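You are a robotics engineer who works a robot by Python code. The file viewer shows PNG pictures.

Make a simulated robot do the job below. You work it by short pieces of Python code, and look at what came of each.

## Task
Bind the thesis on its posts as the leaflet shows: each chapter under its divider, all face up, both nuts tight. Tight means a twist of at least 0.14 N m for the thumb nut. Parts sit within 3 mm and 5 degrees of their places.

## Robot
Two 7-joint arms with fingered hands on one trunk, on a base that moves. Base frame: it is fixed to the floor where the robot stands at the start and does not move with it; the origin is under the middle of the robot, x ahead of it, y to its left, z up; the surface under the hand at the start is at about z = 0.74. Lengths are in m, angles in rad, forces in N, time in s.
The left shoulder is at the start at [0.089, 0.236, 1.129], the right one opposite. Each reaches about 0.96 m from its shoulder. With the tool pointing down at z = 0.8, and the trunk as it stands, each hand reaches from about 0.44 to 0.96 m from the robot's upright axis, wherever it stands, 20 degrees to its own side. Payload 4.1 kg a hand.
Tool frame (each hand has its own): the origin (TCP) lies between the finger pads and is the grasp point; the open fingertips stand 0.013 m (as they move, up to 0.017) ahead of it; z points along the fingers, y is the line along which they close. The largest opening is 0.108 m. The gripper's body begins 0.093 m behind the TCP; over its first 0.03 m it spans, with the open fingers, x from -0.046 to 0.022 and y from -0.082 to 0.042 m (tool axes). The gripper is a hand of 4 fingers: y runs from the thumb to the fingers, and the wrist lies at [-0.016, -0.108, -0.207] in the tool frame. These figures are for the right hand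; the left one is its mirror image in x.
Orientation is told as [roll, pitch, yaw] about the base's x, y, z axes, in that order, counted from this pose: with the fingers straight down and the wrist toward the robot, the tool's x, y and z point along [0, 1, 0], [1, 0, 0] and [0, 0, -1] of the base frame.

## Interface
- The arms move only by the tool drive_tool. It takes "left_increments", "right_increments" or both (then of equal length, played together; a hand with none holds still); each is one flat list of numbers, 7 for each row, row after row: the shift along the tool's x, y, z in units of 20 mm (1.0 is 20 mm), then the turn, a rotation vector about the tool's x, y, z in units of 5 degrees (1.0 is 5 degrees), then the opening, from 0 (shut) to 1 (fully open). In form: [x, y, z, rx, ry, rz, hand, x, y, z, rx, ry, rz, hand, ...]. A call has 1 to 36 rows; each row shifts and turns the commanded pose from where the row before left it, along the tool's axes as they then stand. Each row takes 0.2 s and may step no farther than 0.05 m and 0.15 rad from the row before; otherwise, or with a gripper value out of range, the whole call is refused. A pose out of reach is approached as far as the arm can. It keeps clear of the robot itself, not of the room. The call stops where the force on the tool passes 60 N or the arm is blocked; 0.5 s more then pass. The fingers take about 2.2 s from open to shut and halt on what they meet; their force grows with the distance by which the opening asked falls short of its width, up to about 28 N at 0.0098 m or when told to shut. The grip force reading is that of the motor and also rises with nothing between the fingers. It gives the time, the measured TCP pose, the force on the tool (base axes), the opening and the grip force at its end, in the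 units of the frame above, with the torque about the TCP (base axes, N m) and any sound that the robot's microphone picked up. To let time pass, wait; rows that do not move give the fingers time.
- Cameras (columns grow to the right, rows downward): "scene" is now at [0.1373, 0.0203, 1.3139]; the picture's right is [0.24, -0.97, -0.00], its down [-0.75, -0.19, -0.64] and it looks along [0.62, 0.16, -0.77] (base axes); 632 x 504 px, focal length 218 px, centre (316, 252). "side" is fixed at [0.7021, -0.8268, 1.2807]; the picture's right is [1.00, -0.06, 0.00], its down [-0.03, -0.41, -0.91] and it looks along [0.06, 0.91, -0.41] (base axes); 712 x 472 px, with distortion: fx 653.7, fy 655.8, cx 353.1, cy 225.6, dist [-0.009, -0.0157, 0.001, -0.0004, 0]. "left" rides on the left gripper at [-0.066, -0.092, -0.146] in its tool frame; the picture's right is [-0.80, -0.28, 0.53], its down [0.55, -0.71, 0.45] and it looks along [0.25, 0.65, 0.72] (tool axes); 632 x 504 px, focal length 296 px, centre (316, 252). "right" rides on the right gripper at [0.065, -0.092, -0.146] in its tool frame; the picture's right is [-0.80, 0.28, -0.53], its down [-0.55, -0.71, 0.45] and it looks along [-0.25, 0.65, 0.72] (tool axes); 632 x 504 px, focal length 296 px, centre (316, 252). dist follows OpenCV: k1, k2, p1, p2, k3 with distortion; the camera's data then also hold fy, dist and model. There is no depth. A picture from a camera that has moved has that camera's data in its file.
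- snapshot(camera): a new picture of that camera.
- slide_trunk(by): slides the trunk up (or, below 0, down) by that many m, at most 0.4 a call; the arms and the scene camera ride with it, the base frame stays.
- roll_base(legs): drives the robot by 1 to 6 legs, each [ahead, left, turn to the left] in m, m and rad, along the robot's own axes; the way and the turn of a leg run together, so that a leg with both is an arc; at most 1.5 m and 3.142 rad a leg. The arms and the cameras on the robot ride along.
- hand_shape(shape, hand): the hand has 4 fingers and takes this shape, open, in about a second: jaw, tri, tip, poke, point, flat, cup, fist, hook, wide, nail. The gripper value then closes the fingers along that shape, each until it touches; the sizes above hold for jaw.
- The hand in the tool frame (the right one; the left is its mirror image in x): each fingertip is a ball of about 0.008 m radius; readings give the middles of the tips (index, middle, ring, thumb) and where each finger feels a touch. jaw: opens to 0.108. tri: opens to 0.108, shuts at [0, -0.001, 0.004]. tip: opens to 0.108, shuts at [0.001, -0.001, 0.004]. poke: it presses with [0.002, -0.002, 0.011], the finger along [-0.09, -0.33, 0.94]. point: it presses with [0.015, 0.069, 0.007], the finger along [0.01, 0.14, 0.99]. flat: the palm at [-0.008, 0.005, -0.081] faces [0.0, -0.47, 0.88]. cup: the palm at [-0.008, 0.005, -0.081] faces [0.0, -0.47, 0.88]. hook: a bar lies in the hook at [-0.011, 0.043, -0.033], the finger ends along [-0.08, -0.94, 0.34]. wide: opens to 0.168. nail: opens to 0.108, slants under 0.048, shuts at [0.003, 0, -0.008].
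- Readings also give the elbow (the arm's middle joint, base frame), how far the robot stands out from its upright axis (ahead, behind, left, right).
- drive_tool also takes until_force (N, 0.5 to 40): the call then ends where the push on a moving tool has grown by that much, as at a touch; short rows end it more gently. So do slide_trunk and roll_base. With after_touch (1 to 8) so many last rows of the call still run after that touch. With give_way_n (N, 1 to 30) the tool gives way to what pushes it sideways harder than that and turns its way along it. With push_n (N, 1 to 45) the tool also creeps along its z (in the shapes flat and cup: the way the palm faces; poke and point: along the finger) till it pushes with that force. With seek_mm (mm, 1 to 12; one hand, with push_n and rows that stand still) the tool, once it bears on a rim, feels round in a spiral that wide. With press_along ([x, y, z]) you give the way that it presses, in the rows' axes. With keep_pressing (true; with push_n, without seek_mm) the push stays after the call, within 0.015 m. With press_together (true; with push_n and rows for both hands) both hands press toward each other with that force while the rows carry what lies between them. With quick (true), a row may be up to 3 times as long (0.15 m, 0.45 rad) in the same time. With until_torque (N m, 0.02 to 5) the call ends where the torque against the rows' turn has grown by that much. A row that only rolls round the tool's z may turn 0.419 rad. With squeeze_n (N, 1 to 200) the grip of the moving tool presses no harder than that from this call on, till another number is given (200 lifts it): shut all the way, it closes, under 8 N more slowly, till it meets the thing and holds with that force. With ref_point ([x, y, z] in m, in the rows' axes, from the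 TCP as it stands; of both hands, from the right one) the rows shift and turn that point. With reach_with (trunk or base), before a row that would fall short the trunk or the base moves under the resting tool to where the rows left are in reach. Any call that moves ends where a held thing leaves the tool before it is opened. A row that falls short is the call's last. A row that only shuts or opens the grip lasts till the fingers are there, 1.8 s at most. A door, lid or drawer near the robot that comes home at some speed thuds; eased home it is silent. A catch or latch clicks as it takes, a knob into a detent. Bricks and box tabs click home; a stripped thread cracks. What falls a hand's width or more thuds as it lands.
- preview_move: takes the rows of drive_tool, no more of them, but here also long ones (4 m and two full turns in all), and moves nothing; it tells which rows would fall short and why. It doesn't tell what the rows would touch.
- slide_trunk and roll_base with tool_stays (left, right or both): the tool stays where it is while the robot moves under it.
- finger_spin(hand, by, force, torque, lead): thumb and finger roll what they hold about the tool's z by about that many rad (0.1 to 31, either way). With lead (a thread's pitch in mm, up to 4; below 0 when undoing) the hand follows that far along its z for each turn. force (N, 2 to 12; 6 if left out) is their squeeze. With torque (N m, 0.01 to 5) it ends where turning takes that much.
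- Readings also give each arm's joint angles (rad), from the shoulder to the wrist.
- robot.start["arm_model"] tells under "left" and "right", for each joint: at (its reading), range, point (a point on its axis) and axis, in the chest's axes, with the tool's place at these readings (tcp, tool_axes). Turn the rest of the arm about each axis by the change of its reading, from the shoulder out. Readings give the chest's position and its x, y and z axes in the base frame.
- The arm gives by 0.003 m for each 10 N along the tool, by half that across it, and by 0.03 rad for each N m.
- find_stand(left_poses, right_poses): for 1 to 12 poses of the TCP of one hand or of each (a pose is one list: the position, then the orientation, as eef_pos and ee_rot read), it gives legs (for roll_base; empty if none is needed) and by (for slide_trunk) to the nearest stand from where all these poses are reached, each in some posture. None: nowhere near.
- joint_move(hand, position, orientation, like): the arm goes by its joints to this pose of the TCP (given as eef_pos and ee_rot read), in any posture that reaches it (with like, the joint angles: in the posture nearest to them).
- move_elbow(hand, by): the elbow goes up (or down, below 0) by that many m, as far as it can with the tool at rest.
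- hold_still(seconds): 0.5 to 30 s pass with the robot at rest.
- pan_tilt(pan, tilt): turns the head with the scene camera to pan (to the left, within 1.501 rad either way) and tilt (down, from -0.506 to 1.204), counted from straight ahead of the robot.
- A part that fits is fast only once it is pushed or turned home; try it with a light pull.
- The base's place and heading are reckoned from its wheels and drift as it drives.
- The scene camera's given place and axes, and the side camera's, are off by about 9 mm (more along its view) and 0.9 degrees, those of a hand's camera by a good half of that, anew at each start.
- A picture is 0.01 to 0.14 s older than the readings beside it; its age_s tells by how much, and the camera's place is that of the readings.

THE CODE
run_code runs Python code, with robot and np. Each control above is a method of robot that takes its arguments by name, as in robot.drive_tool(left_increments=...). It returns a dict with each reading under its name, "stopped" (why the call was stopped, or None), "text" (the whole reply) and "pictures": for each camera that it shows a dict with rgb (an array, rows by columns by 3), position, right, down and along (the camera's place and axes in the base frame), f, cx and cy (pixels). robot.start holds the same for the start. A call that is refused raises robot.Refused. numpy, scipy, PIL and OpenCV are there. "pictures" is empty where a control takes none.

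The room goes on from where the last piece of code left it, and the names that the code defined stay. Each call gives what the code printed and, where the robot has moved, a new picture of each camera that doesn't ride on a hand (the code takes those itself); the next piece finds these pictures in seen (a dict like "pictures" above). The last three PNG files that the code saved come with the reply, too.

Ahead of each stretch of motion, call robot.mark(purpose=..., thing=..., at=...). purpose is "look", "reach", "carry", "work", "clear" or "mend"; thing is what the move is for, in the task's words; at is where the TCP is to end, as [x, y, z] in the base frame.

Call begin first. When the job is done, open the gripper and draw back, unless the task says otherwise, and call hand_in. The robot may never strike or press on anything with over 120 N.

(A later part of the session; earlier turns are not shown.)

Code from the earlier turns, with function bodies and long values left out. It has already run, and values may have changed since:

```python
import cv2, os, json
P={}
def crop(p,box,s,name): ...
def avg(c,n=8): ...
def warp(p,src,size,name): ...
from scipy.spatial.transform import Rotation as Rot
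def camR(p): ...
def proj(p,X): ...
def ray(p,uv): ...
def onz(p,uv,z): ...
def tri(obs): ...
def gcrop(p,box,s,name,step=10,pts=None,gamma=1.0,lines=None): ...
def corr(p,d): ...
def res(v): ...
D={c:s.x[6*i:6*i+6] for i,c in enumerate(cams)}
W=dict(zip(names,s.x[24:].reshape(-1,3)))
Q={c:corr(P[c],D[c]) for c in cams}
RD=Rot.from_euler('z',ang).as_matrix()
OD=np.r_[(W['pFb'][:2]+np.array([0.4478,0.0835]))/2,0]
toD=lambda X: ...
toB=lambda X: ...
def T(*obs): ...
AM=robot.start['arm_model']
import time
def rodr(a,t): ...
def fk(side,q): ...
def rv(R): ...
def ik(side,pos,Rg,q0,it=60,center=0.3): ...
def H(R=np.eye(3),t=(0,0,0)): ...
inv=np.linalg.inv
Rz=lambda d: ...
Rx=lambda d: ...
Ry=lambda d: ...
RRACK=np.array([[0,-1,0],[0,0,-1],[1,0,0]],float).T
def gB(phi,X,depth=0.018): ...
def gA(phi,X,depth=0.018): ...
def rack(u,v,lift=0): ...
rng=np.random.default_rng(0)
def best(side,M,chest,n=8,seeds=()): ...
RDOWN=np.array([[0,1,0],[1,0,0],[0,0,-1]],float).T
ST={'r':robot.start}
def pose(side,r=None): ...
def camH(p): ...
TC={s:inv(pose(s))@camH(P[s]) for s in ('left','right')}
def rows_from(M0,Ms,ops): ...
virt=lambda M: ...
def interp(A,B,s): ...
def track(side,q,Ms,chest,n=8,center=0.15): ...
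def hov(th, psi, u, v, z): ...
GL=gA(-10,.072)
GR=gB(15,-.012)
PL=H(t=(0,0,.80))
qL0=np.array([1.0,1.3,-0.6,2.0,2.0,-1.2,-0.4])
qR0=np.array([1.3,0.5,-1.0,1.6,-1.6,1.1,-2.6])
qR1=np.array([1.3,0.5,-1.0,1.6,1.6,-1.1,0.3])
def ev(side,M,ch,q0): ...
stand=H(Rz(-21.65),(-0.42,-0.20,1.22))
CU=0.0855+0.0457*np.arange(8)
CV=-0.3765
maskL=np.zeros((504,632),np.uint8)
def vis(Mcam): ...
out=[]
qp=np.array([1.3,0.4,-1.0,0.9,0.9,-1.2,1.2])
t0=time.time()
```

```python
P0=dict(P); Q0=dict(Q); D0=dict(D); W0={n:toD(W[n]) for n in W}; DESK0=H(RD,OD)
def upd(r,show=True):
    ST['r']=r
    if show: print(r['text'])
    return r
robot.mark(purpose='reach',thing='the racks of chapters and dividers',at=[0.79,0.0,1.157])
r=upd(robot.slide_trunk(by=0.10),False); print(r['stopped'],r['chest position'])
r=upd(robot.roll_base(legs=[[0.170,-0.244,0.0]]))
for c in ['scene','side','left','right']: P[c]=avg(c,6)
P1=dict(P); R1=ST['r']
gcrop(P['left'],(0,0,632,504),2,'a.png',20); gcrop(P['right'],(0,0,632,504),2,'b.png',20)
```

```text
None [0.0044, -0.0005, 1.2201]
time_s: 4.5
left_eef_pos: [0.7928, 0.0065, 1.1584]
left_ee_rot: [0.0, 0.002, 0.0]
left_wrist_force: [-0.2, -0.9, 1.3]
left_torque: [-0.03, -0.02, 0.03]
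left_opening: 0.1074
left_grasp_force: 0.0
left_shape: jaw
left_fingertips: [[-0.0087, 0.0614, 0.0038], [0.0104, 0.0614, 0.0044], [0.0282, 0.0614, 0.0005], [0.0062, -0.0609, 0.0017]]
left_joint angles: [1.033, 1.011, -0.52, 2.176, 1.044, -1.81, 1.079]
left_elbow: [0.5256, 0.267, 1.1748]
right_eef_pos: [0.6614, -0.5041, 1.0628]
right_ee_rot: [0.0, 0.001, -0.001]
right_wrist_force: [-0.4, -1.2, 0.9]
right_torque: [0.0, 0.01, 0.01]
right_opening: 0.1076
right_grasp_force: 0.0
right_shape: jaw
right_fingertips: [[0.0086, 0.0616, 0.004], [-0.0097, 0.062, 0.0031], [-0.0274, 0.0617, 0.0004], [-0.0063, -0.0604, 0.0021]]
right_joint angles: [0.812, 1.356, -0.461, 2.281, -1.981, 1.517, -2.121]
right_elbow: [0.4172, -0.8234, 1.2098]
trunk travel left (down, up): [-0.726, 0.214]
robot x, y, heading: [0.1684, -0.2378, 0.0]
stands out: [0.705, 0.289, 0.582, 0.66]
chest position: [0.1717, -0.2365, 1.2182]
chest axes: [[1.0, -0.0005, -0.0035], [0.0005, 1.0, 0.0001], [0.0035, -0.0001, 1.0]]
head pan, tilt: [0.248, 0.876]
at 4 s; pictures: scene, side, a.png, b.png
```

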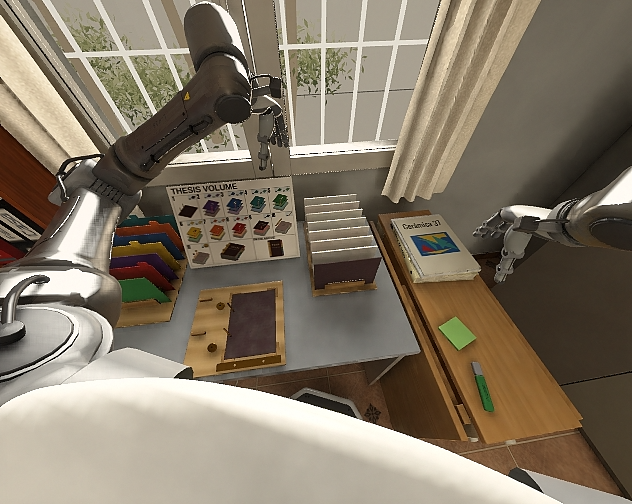

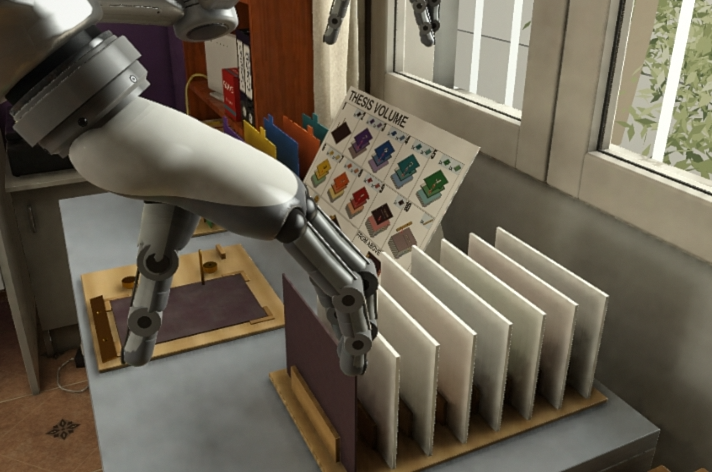

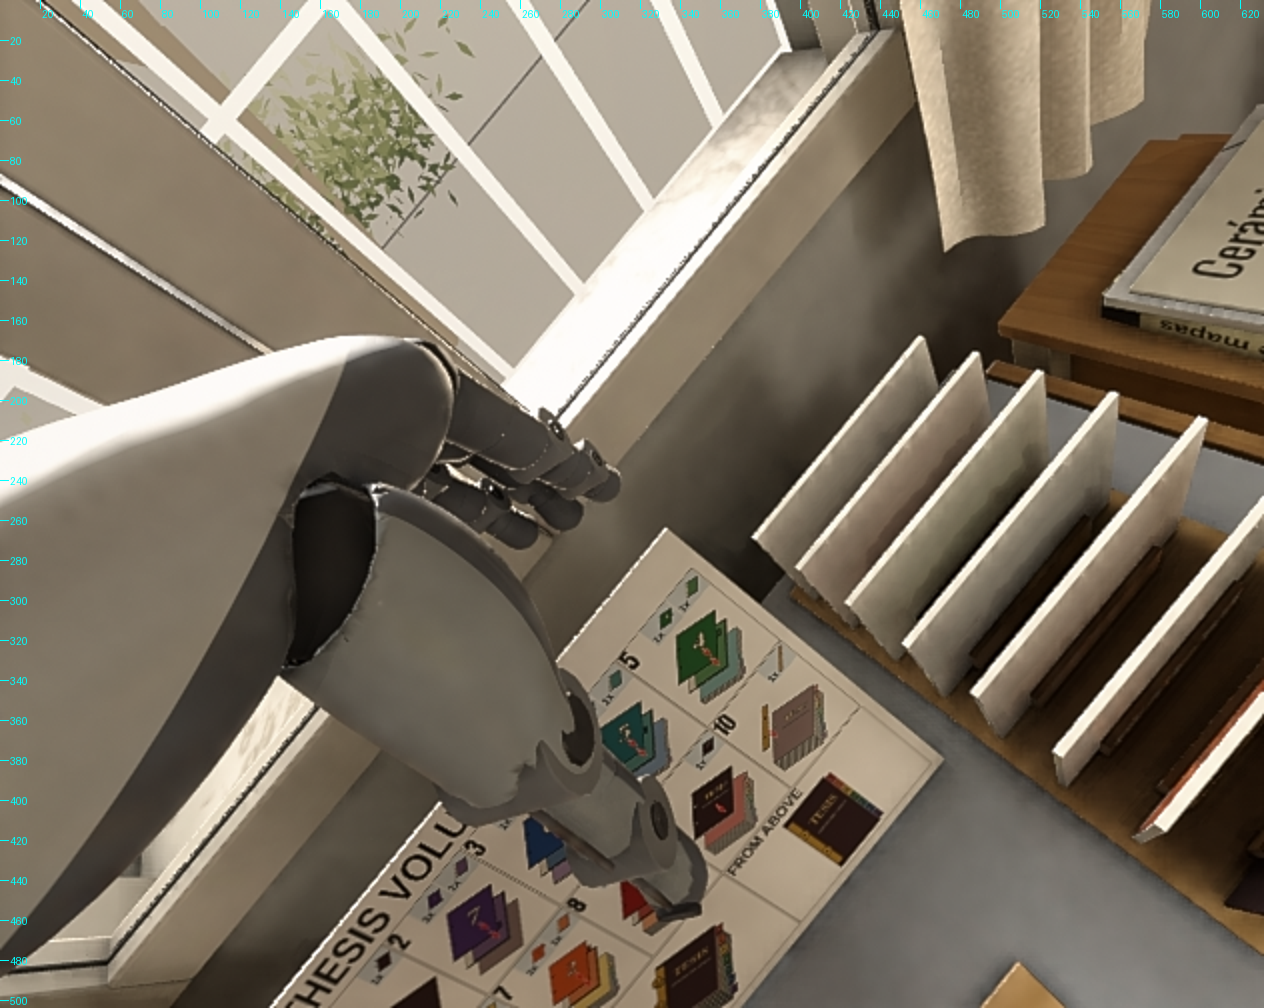

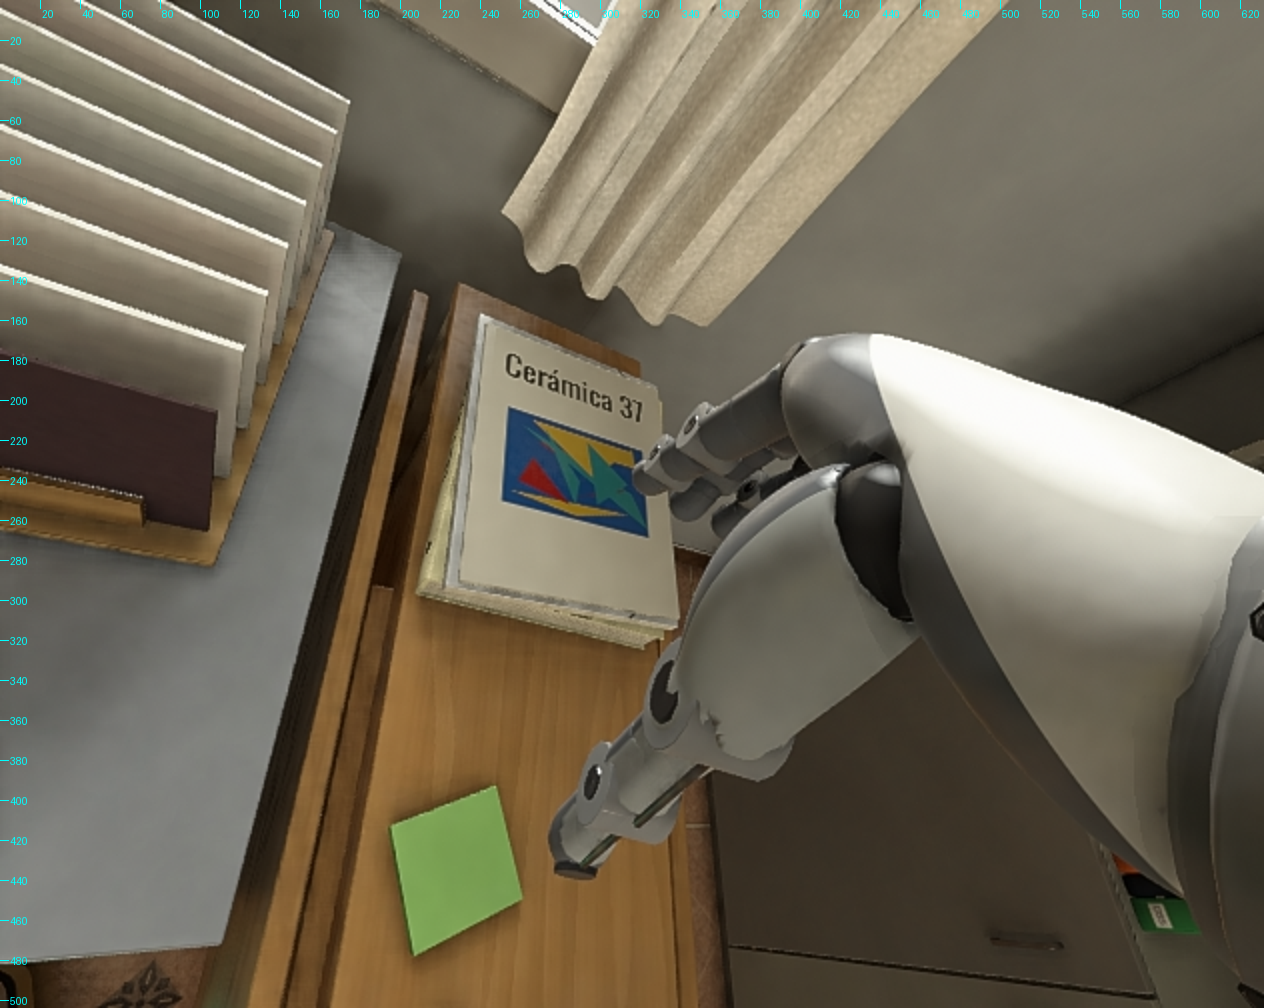

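```python
from scipy.ndimage import gaussian_filter1d
DESK=DESK0.copy()
CMD={s:pose(s,robot.start) for s in ('left','right')}
def dpose(side): return inv(DESK)@pose(side)
OP={'left':0.108,'right':0.108}
def dense(M0,o0,wps,step=0.04,rstep=0.135,blend=0.6):
    # wps: (M,opening[,slow]) ; returns function of s in [0,S] (S in rows at full speed)
    Ms=[M0]+[w[0] for w in wps]; os_=[o0]+[w[1] for w in wps]
    L=[max(np.linalg.norm(B[:3,3]-A[:3,3])/step,np.linalg.norm(rv(B[:3,:3]@A[:3,:3].T))/rstep,abs(ob-oa)/0.011,1e-3)*(w[2] if len(w)>2 else 1) for A,B,w,oa,ob in zip(Ms,Ms[1:],wps,os_,os_[1:])]
    S=np.r_[0,np.cumsum(L)]; ds=0.05; pad=3*blend
    ss=np.arange(-pad*2,S[-1]+pad*2+ds,ds); V=[]
    for s in np.clip(ss,0,S[-1]):
        i=min(np.searchsorted(S,s,'right')-1,len(L)-1); f=(s-S[i])/L[i]; M=interp(Ms[i],Ms[i+1],f); q=Rot.from_matrix(M[:3,:3]).as_quat()
        if V and q@V[-1][3:7]<0: q=-q
        V.append(np.r_[M[:3,3],q,os_[i]*(1-f)+os_[i+1]*f])
    V=gaussian_filter1d(np.array(V),blend/ds,axis=0,mode='nearest',truncate=2.0)
    lo,hi=-1.6*blend,S[-1]+2*blend
    def fn(t):
        s=lo+(hi-lo)*np.clip(t,0,1); v=np.array([np.interp(s,ss,V[:,j]) for j in range(8)]); return H(Rot.from_quat(v[3:7]).as_matrix(),v[:3]),v[7]
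    return fn,hi-lo
def plan(side,wps,n=None,delay=0,M0=None,o0=None,**kw):
    M0=dpose(side) if M0 is None else M0
    fn,S=dense(M0,OP[side] if o0 is None else o0,wps,**kw); n=n or int(np.ceil(S))
    o=[fn(0) if False else (M0,OP[side] if o0 is None else o0)]*delay+[fn((i+1)/n) for i in range(n)]
    return o
def padto(p,n): return p+[p[-1]]*(n-len(p))
def spheres(side,o):
    y=o/2+.008; k=o/0.108
    s=[(.009,y,.004,.009),(-.01,y,.004,.009),(-.028,y,0,.009),(0,-y,.003,.010)]
    for x in (.011,-.01,-.03): s+=[(x,.022+.042*k,-.018,.010),(x,.033+.032*k,-.042,.011),(x,.032+.015*k,-.068,.012),(x,.028,-.093,.014)]
    s+=[(-.003,-.02-.04*k,-.02,.011),(-.005,-.035-.022*k,-.045,.014),(-.008,-.045-.008*k,-.075,.018),(-.012,-.01,-.105,.036),(-.012,-.05,-.11,.032),(-.014,-.045,-.135,.04),(-.016,-.075,-.163,.045),(-.016,-.108,-.207,.055),(.068,-.097,-.152,.027)]
    s=np.array(s)
    if side=='left': s[:,0]*=-1
    return s
def tf(M,X): return np.atleast_2d(X)@M[:3,:3].T+M[:3,3]
def boxd(X,lo,hi):
    d=np.maximum(np.array(lo)-X,X-np.array(hi)); return np.linalg.norm(np.maximum(d,0),axis=1)+np.minimum(d.max(1),0)
DU=0.1072+0.0459*np.arange(7); DV=0.3165
DN=['green','red','purple','yellow','blue','orange','teal']
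INR={('c',k) for k in range(8)}|{('d',k) for k in range(7)}; STK={'z':0.7525}
LEAF=H(Ry(30.2),(0.241,-0.026,0.746))
def obst(X,skip=()):
    o={'desk':boxd(X,(-.155,-.555,.6),(.45,.52,.742)),'board':boxd(X,(-.139,-.161,.7),(.139,.127,.749)),'stack':boxd(X,(-.105,-.136,.7),(.105,.012,STK['z'])),'window':.585-X[:,0],'shelf':.55-X[:,1],
       'curtainL':boxd(X,(.43,.40,.8),(.6,.7,2)),'curtainR':boxd(X,(.48,-.95,.8),(.6,-.6,2)),'cab':boxd(X,(-.38,-1.1,0),(.5,-.58,.76)),
       'leaflet':boxd(tf(inv(LEAF),X),(0,-.21,0),(.004,.21,.298)),'rackC':boxd(X,(.06,-.488,.7),(.43,-.262,.78)),'rackD':boxd(X,(.038,.202,.7),(.41,.431,.78))}
    for s in (-1,1): o['post%d'%s]=boxd(X,(s*.04-.0025,-.0025,.74),(s*.04+.0025,.0025,.8155))
    for t,k in INR:
        u,v=(CU[k],CV) if t=='c' else (DU[k],DV); o[t+str(k)]=boxd(X,(u-.0025,v-.105,.74),(u+.0025,v+.105,.897 if t=='c' else .908))
    return {k:v for k,v in o.items() if k not in skip}
SHP=np.array([(x,y,0) for x in np.linspace(-.105,.105,15) for y in np.linspace(-.136,.012,11)])
def chestD():
    r=ST['r']; return inv(DESK)@H(Rot.from_matrix(np.array(r['chest axes']).T).as_matrix(),r['chest position'])
def check(pl,held={},skip=(),thr=0.02,q0=None,verbose=True):
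    # pl: {side:[(M,o)]}; held: {side: tool pose in the sheet frame}
    n=max(len(p) for p in pl.values()); low={}; ch=chestD(); q={s:np.array((q0 or {}).get(s,ST['r'][s+'_joint angles'])) for s in ('left','right')}; mm={s:(9,0) for s in q}
    for i in range(n):
        B={}
        for s in ('left','right'):
            M,o=pl[s][min(i,len(pl[s])-1)] if s in pl else (dpose(s),OP[s])
            sp=spheres(s,o); X=tf(M,sp[:,:3]); rr=sp[:,3]
            Mc=inv(ch)@M; q[s],err,mg,pts=ik(s,Mc[:3,3],Mc[:3,:3],q[s],it=11,center=.08); mm[s]=(min(mm[s][0],mg),max(mm[s][1],err))
            pts=tf(ch,pts); fa=np.array([pts[4]*(1-f)+pts[5]*f for f in (0,.25,.5,.75)]+[pts[3]])
            X=np.r_[X,fa]; rr=np.r_[rr,[.05]*4,.06]; B[s]=(X,rr)
            if s in pl:
                for k,d in obst(X,skip).items():
                    d=(d-rr).min()
                    if d<low.get((s,k),(9,))[0]: low[(s,k)]=(d,i)
            if s in held:
                Y=tf(M@inv(held[s]),SHP); B[s+'s']=Y
                for k,d in obst(Y,skip).items():
                    if d.min()<low.get((s+' sheet',k),(9,))[0]: low[(s+' sheet',k)]=(d.min(),i)
        d=(np.linalg.norm(B['left'][0][:,None]-B['right'][0][None],axis=2)-B['left'][1][:,None]-B['right'][1][None]).min()
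        if d<low.get(('hands',''),(9,))[0]: low[('hands','')]=(d,i)
        for s,t in (('left','right'),('right','left')):
            if s in held:
                d=(np.linalg.norm(B[s+'s'][:,None]-B[t][0][None],axis=2)-B[t][1][None]).min()
                if d<low.get((s+' sheet',t),(9,))[0]: low[(s+' sheet',t)]=(d,i)
    if verbose:
        print(' rows',n,'near:',{' '.join(k):(round(v[0]*1000),v[1]) for k,v in low.items() if v[0]<thr})
        for s in pl: print('  ',s,'margin %.2f err %.4f'%mm[s],q[s].round(2))
    return low,q
def torows(pl):
    n=max(len(p) for p in pl.values()); kw={}
    for s,p in pl.items():
        p=padto(p,n); kw[s+'_increments']=rows_from(dpose(s),[a for a,b in p],[b for a,b in p])
    return kw
def prev(pl): 
    t=robot.preview_move(**torows(pl))['text']; print(' preview:',[l for l in t.split('\n') if 'fingertips' not in l]); return t
def brief(r,sides=('left','right')):
    print(' t',r['time_s'],'stopped',r['stopped'],[l for l in r['text'].split('\n') if any(w in l.lower() for w in ('sound','touch','heard','short','left the','mean'))])
    for s in sides:
        M=dpose(s); print('  ',s,M[:3,3],'F',np.array(r[s+'_wrist_force'])@DESK[:3,:3],'open',r[s+'_opening'],'grip',r[s+'_grasp_force'],'q',np.round(r[s+'_joint angles'],2))
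def run(pl,quiet=False,**kw):
    r=robot.drive_tool(**torows(pl),**kw); ST['r']=r
    for s in pl: OP[s]=pl[s][-1][1]
    if not quiet:
        brief(r,pl)
        for s in pl:
            e=inv(pl[s][-1][0])@dpose(s); print('   err mm',(dpose(s)[:3,3]-pl[s][-1][0][:3,3])*1000,'deg',np.degrees(rv(dpose(s)[:3,:3]@pl[s][-1][0][:3,:3].T)).round(2))
    return r
def mark(purpose,thing,M): robot.mark(purpose=purpose,thing=thing,at=[round(float(x),4) for x in (DESK@M)[:3,3]])
LOOK=H(Rot.from_euler('xyz',[-15,37,12],degrees=True).as_matrix()@RDOWN,(0.38,-0.385,1.04))
print(vis(LOOK@TC['left']).round(),(LOOK@TC['left'])[:3,3])
pl={'left':plan('left',[(LOOK,0.028)])}; check(pl,thr=.06); prev(pl)
```

```text
[1114. 3020. 2603. 2650. 1912. 1053.    0.] [ 0.4083 -0.4053  1.2218]
 rows 10 near: {}
   left margin 0.22 err 0.0000 [ 1.42  0.46 -0.86  0.8   1.3  -1.58  1.3 ]
 preview: ['every row is in reach']
at 4 s; pictures: scene, side
```

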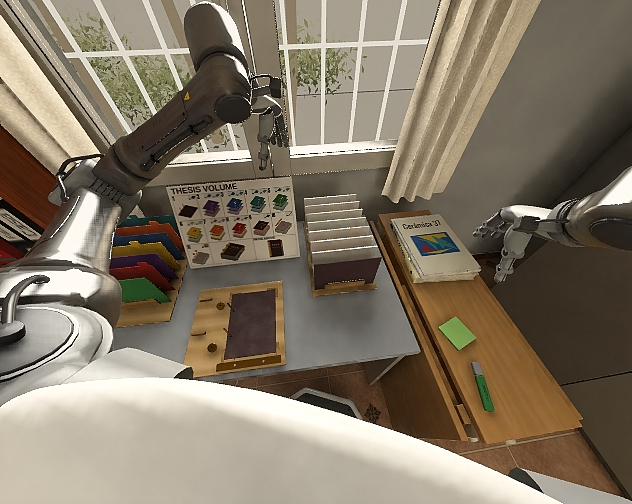

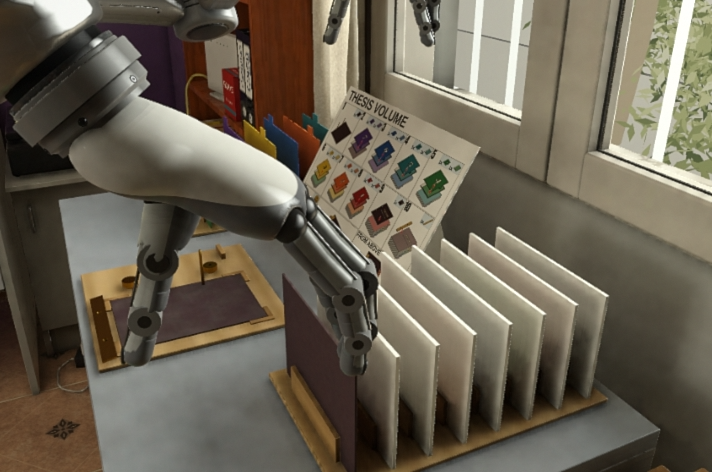

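```python
mark('look','the faces of the chapters',LOOK)
r=run(pl); print(r['text']); print(r['pictures'].keys())
VIEWS=[]
def shot(c,n=6,keep=True):
    p=avg(c,n); p['cam']=c; p['inr']=set(INR); p['stk']=STK['z']; p['op']=OP.get(c); p['stand']=1; p['r']=ST['r']
    if keep: VIEWS.append(p)
    return p
for c in P0:
    for k,PP in enumerate((P0,P1)):
        p=dict(PP[c]); p.update(cam=c,inr=set(INR),stk=STK['z'],op=0.108,stand=k,r=(robot.start,R1)[k]); VIEWS.append(p)
p=shot('left'); gcrop(p,(0,0,632,504),2.2,'a.png',20,gamma=.8)
```

```text
t 7.6 stopped None []
   left [ 0.3772 -0.3847  1.0397] F [-0.5193 -0.2242  0.4   ] open 0.0271 grip 0.0 q [ 1.36  0.45 -0.73  0.88  1.18 -1.65  1.32]
   err mm [-2.757   0.2844 -0.3009] deg [ 0.29 -0.1   0.13]
time_s: 7.6
left_eef_pos: [0.9776, -0.1203, 1.0397]
left_ee_rot: [-0.256, 0.643, 0.593]
left_wrist_force: [-0.4, -0.4, 0.4]
left_torque: [0.03, -0.03, 0.01]
left_opening: 0.0271
left_grasp_force: 0.0
left_shape: jaw
left_fingertips: [[-0.0089, 0.0222, 0.0041], [0.0099, 0.0213, 0.0043], [0.0273, 0.0227, 0.0004], [0.0006, -0.0226, 0.003]]
left_joint angles: [1.365, 0.452, -0.733, 0.876, 1.183, -1.649, 1.325]
left_elbow: [0.6378, 0.049, 1.1919]
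right_eef_pos: [0.6615, -0.505, 1.0625]
right_ee_rot: [0.002, 0.001, -0.001]
right_wrist_force: [0.4, -0.3, -0.3]
right_torque: [0.0, -0.01, 0.01]
right_opening: 0.1076
right_grasp_force: 0.0
right_shape: jaw
right_fingertips: [[0.0086, 0.0616, 0.004], [-0.0097, 0.062, 0.0031], [-0.0274, 0.0617, 0.0004], [-0.0063, -0.0604, 0.0021]]
right_joint angles: [0.815, 1.358, -0.457, 2.283, -1.976, 1.522, -2.119]
right_elbow: [0.4172, -0.8234, 1.2098]
left joints allow a turn about the tool's z of: [1.396, -0.175]
trunk travel left (down, up): [-0.726, 0.214]
robot x, y, heading: [0.1683, -0.2377, 0.0]
stands out: [0.884, 0.289, 0.369, 0.661]
chest position: [0.1732, -0.2376, 1.2173]
chest axes: [[1.0, -0.0004, -0.0046], [0.0004, 1.0, 0.0011], [0.0046, -0.0011, 1.0]]
head pan, tilt: [0.248, 0.876]
dict_keys([])
at 8 s; pictures: scene, side, a.png
```

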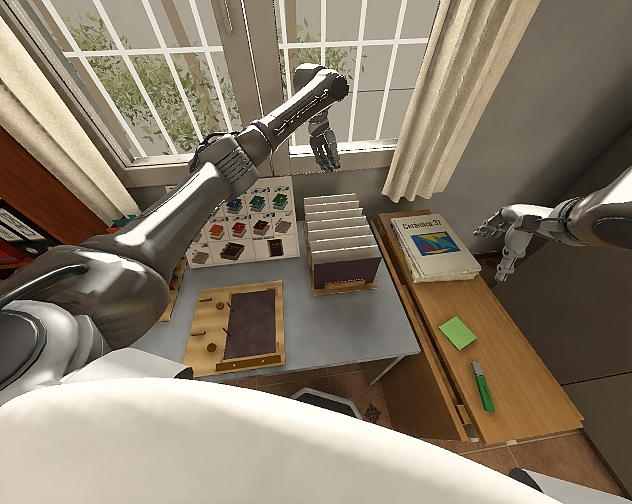

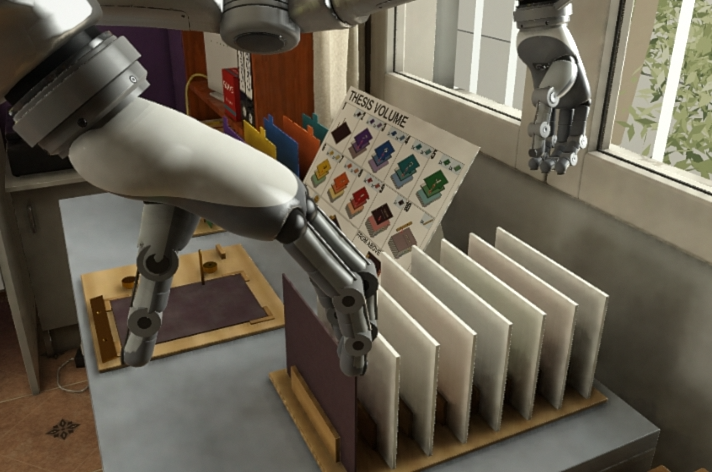

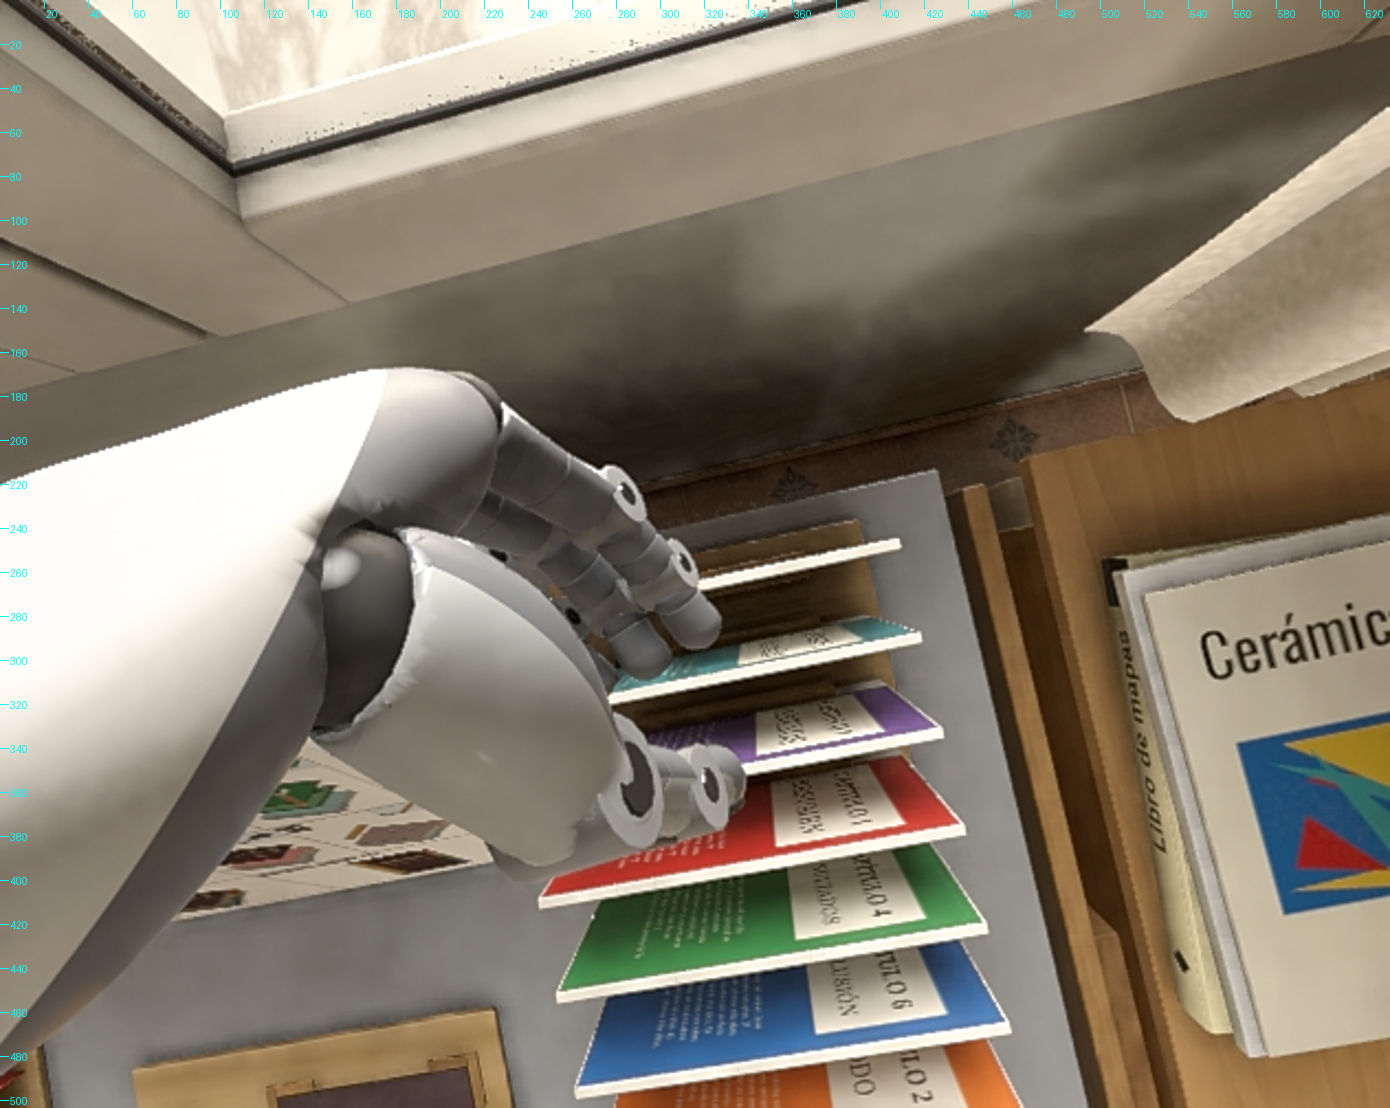

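```python
CH={'orange':1,'blue':2,'green':3,'red':4,'purple':5,'teal':6,'yellow':7,'cover':0}
for p in VIEWS:
    c=p['cam']
    if c in('left','right'):
        T_=inv(pose(c,p['r']))@camH(p); print(c,T_[:3,3]*1000,np.degrees(rv(TC[c][:3,:3].T@T_[:3,:3])).round(3))
    if c=='scene':
        r=p['r']; T_=inv(H(np.array(r['chest axes']).T,r['chest position']))@camH(p); print(c,T_[:3,3]*1000)
print(P0['side']['position'],P1['side']['position'],P0['side']['along'],P1['side']['along'])
def model_lines(inr):
    Ls=[]
    def rect(u0,u1,v0,v1,z): Ls.append([(u0,v0,z),(u1,v0,z),(u1,v1,z),(u0,v1,z),(u0,v0,z)])
    rect(-.138,.1385,-.1602,.1266,.749); rect(-.1045,.1045,-.1352,.012,.7526)
    for s in(-1,1): Ls.append([(s*.04,0,.7526),(s*.04,0,.8153)])
    for t,k in inr:
        u,v=(CU[k],CV) if t=='c' else (DU[k],DV); Ls.append([(u,v-.105,.749),(u,v-.105,.8962),(u,v+.105,.8962),(u,v+.105,.749)])
    return Ls
def over(p,name,box=(0,0,632,504),s=2.2,extra=[],gamma=.8):
    q=corr(p,D[p['cam']]); DD=DESK if p['stand'] and p['cam']!='side' else DESK0
    Ls=[]
    for L_ in model_lines(p['inr'])+extra:
        X=tf(DD,np.array(L_,float))
        if (((X-q['position'])@q['along'])>0.02).all(): Ls.append(proj(q,X))
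    gcrop(p,box,s,name,20 if s<4 else 10,lines=Ls,gamma=gamma)
over(VIEWS[-1],'a.png',(40,220,480,504),3.4); over(VIEWS[5],'b.png',(330,140,632,504),3.6); over(VIEWS[1],'c.png',(100,170,400,390),5)
```

```text
scene [132.9741  20.7589 196.1858]
scene [132.6983  20.3861 197.5624]
left [ -66.1     -90.6946 -147.2189] [0. 0. 0.]
left [ -66.8     -93.4916 -145.7133] [-0.014 -0.017 -0.016]
right [  65.9077  -92.5111 -145.1076] [0. 0. 0.]
right [  63.9079  -92.3087 -144.7078] [-0.186  0.171  0.05 ]
left [ -66.8398  -92.1635 -146.7207] [-0.201  0.081  0.022]
[ 0.7021 -0.8268  1.2807] [ 0.7021 -0.8268  1.2807] [ 0.0592  0.9113 -0.4075] [ 0.0592  0.9113 -0.4075]
at 8 s; pictures: a.png, b.png, c.png
```

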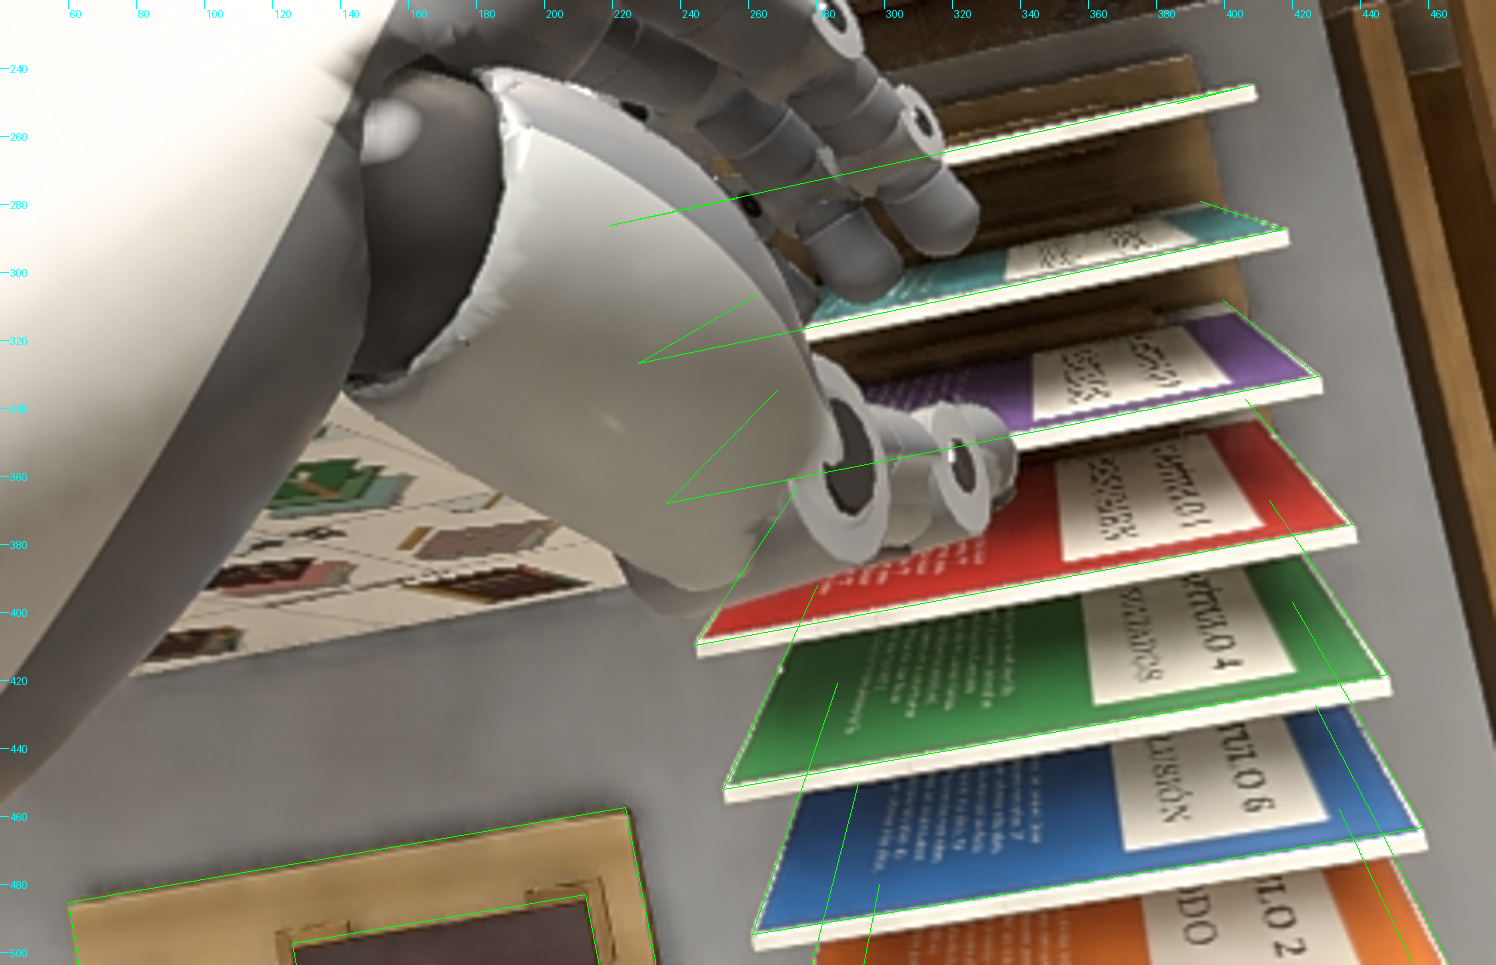

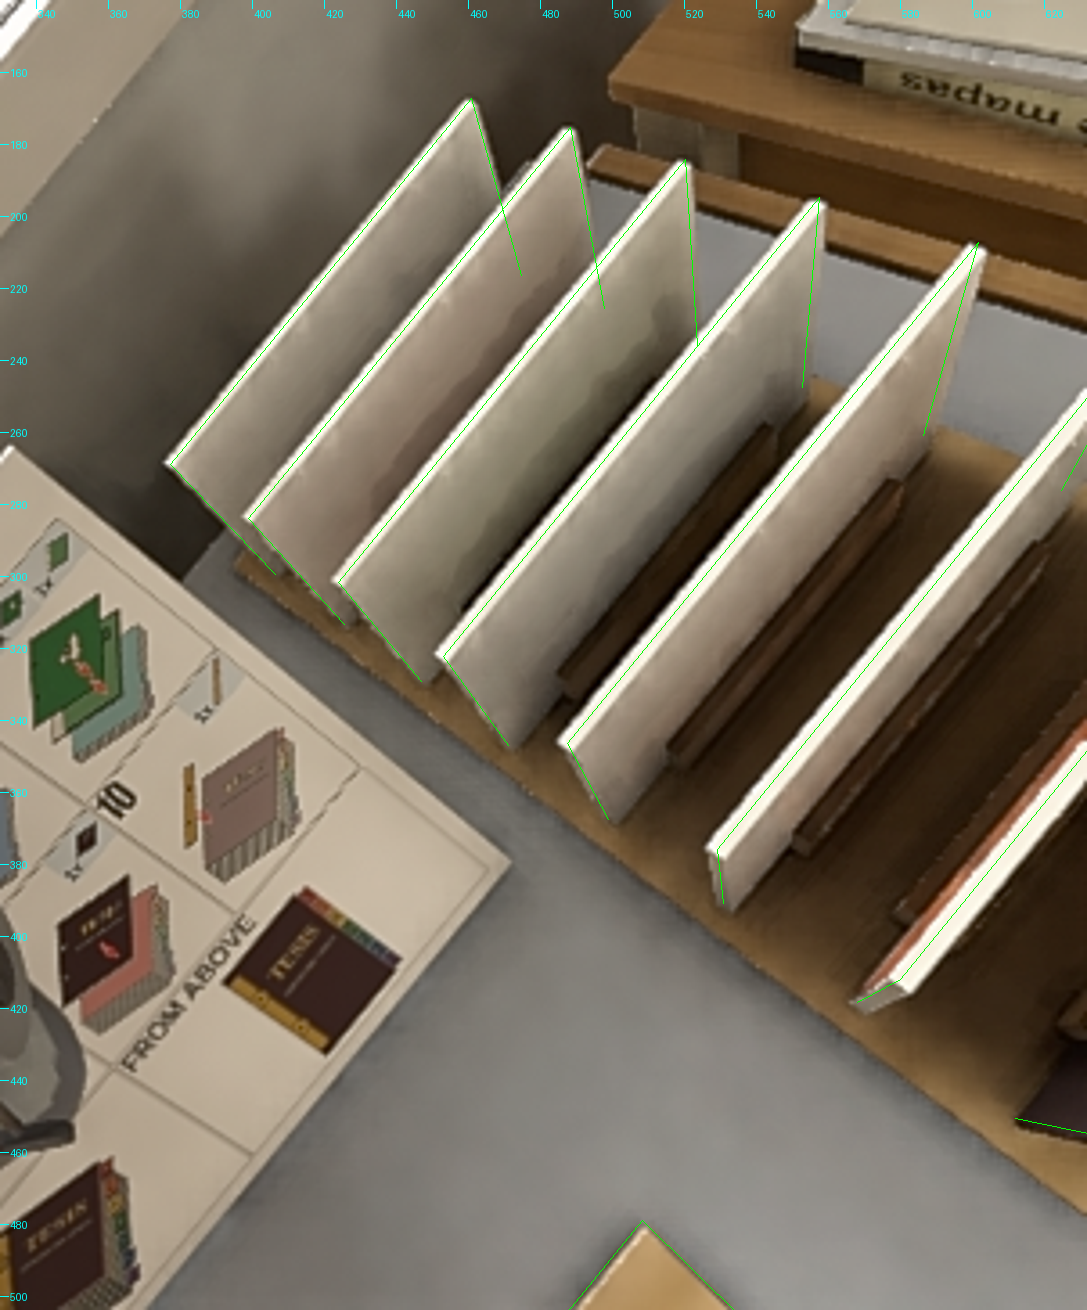

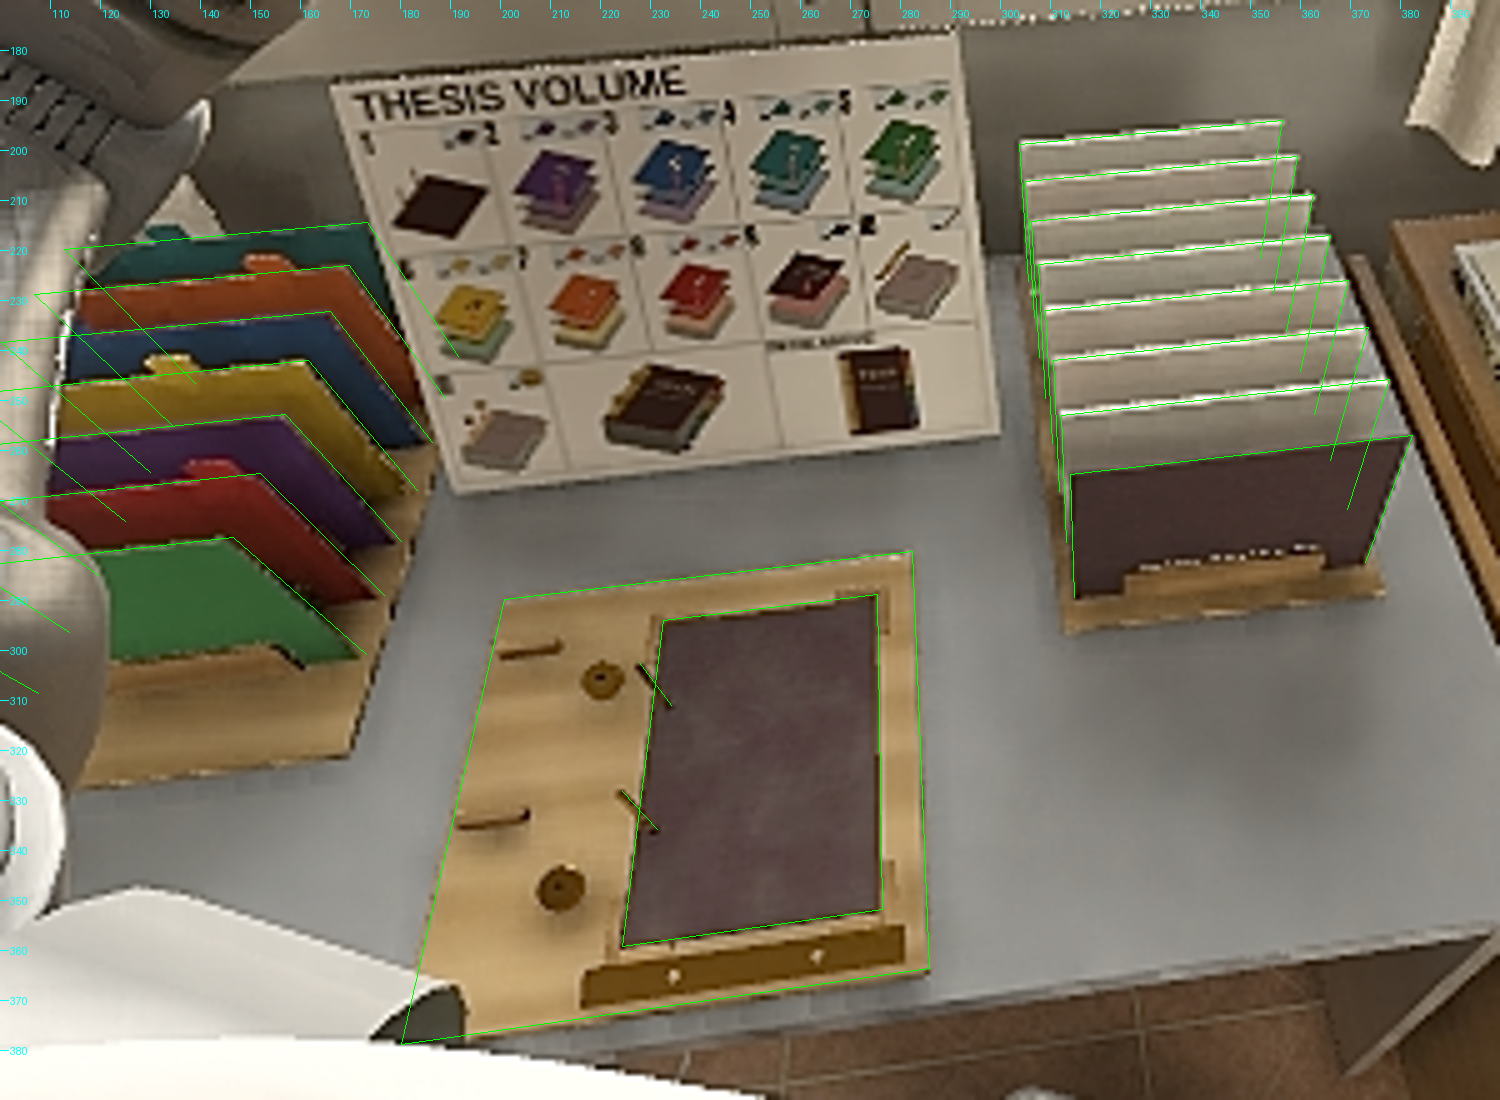

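```python
for c in ('scene','left','right'): print(c,P1[c]['position']-P0[c]['position'],np.degrees(rv(camR(P1[c])@camR(P0[c]).T)))
pr=robot.snapshot(camera='right')['pictures']['right']; print(pr['position']-P1['right']['position'],np.degrees(rv(camR(pr)@camR(P1['right']).T)))
print(seen['scene']['position']-P1['scene']['position'],np.degrees(rv(camR(seen['scene'])@camR(P1['scene']).T)))
print(robot.snapshot(camera='right')['text'])
for i in range(3): print(robot.snapshot(camera='left')['pictures']['left']['position'])
gcrop(VIEWS[-1],(230,230,470,504),5.2,'a.png',gamma=1.3)
gcrop(VIEWS[5],(360,150,632,504),4,'b.png',gamma=1.3)
gcrop(VIEWS[7],(0,0,220,300),4.5,'c.png',gamma=1.)
```

```text
scene [ 0.1678 -0.2365  0.1014] [-0.0125 -0.0122 -0.0242]
left [ 0.1673 -0.2362  0.1003] [ 0.0054 -0.0018  0.027 ]
right [ 0.1682 -0.2373  0.1002] [-0.1417  0.0419 -0.2112]
[-0.0001 -0.0003 -0.0007] [ 0.2275 -0.0117  0.1038]
[ 0.0015 -0.0013 -0.0024] [0.0587 0.0634 0.0018]
taken
[ 1.0108 -0.1311  1.2221]
[ 1.0108 -0.1311  1.2221]
[ 1.0108 -0.1311  1.2221]
at 8 s; pictures: a.png, b.png, c.png
```

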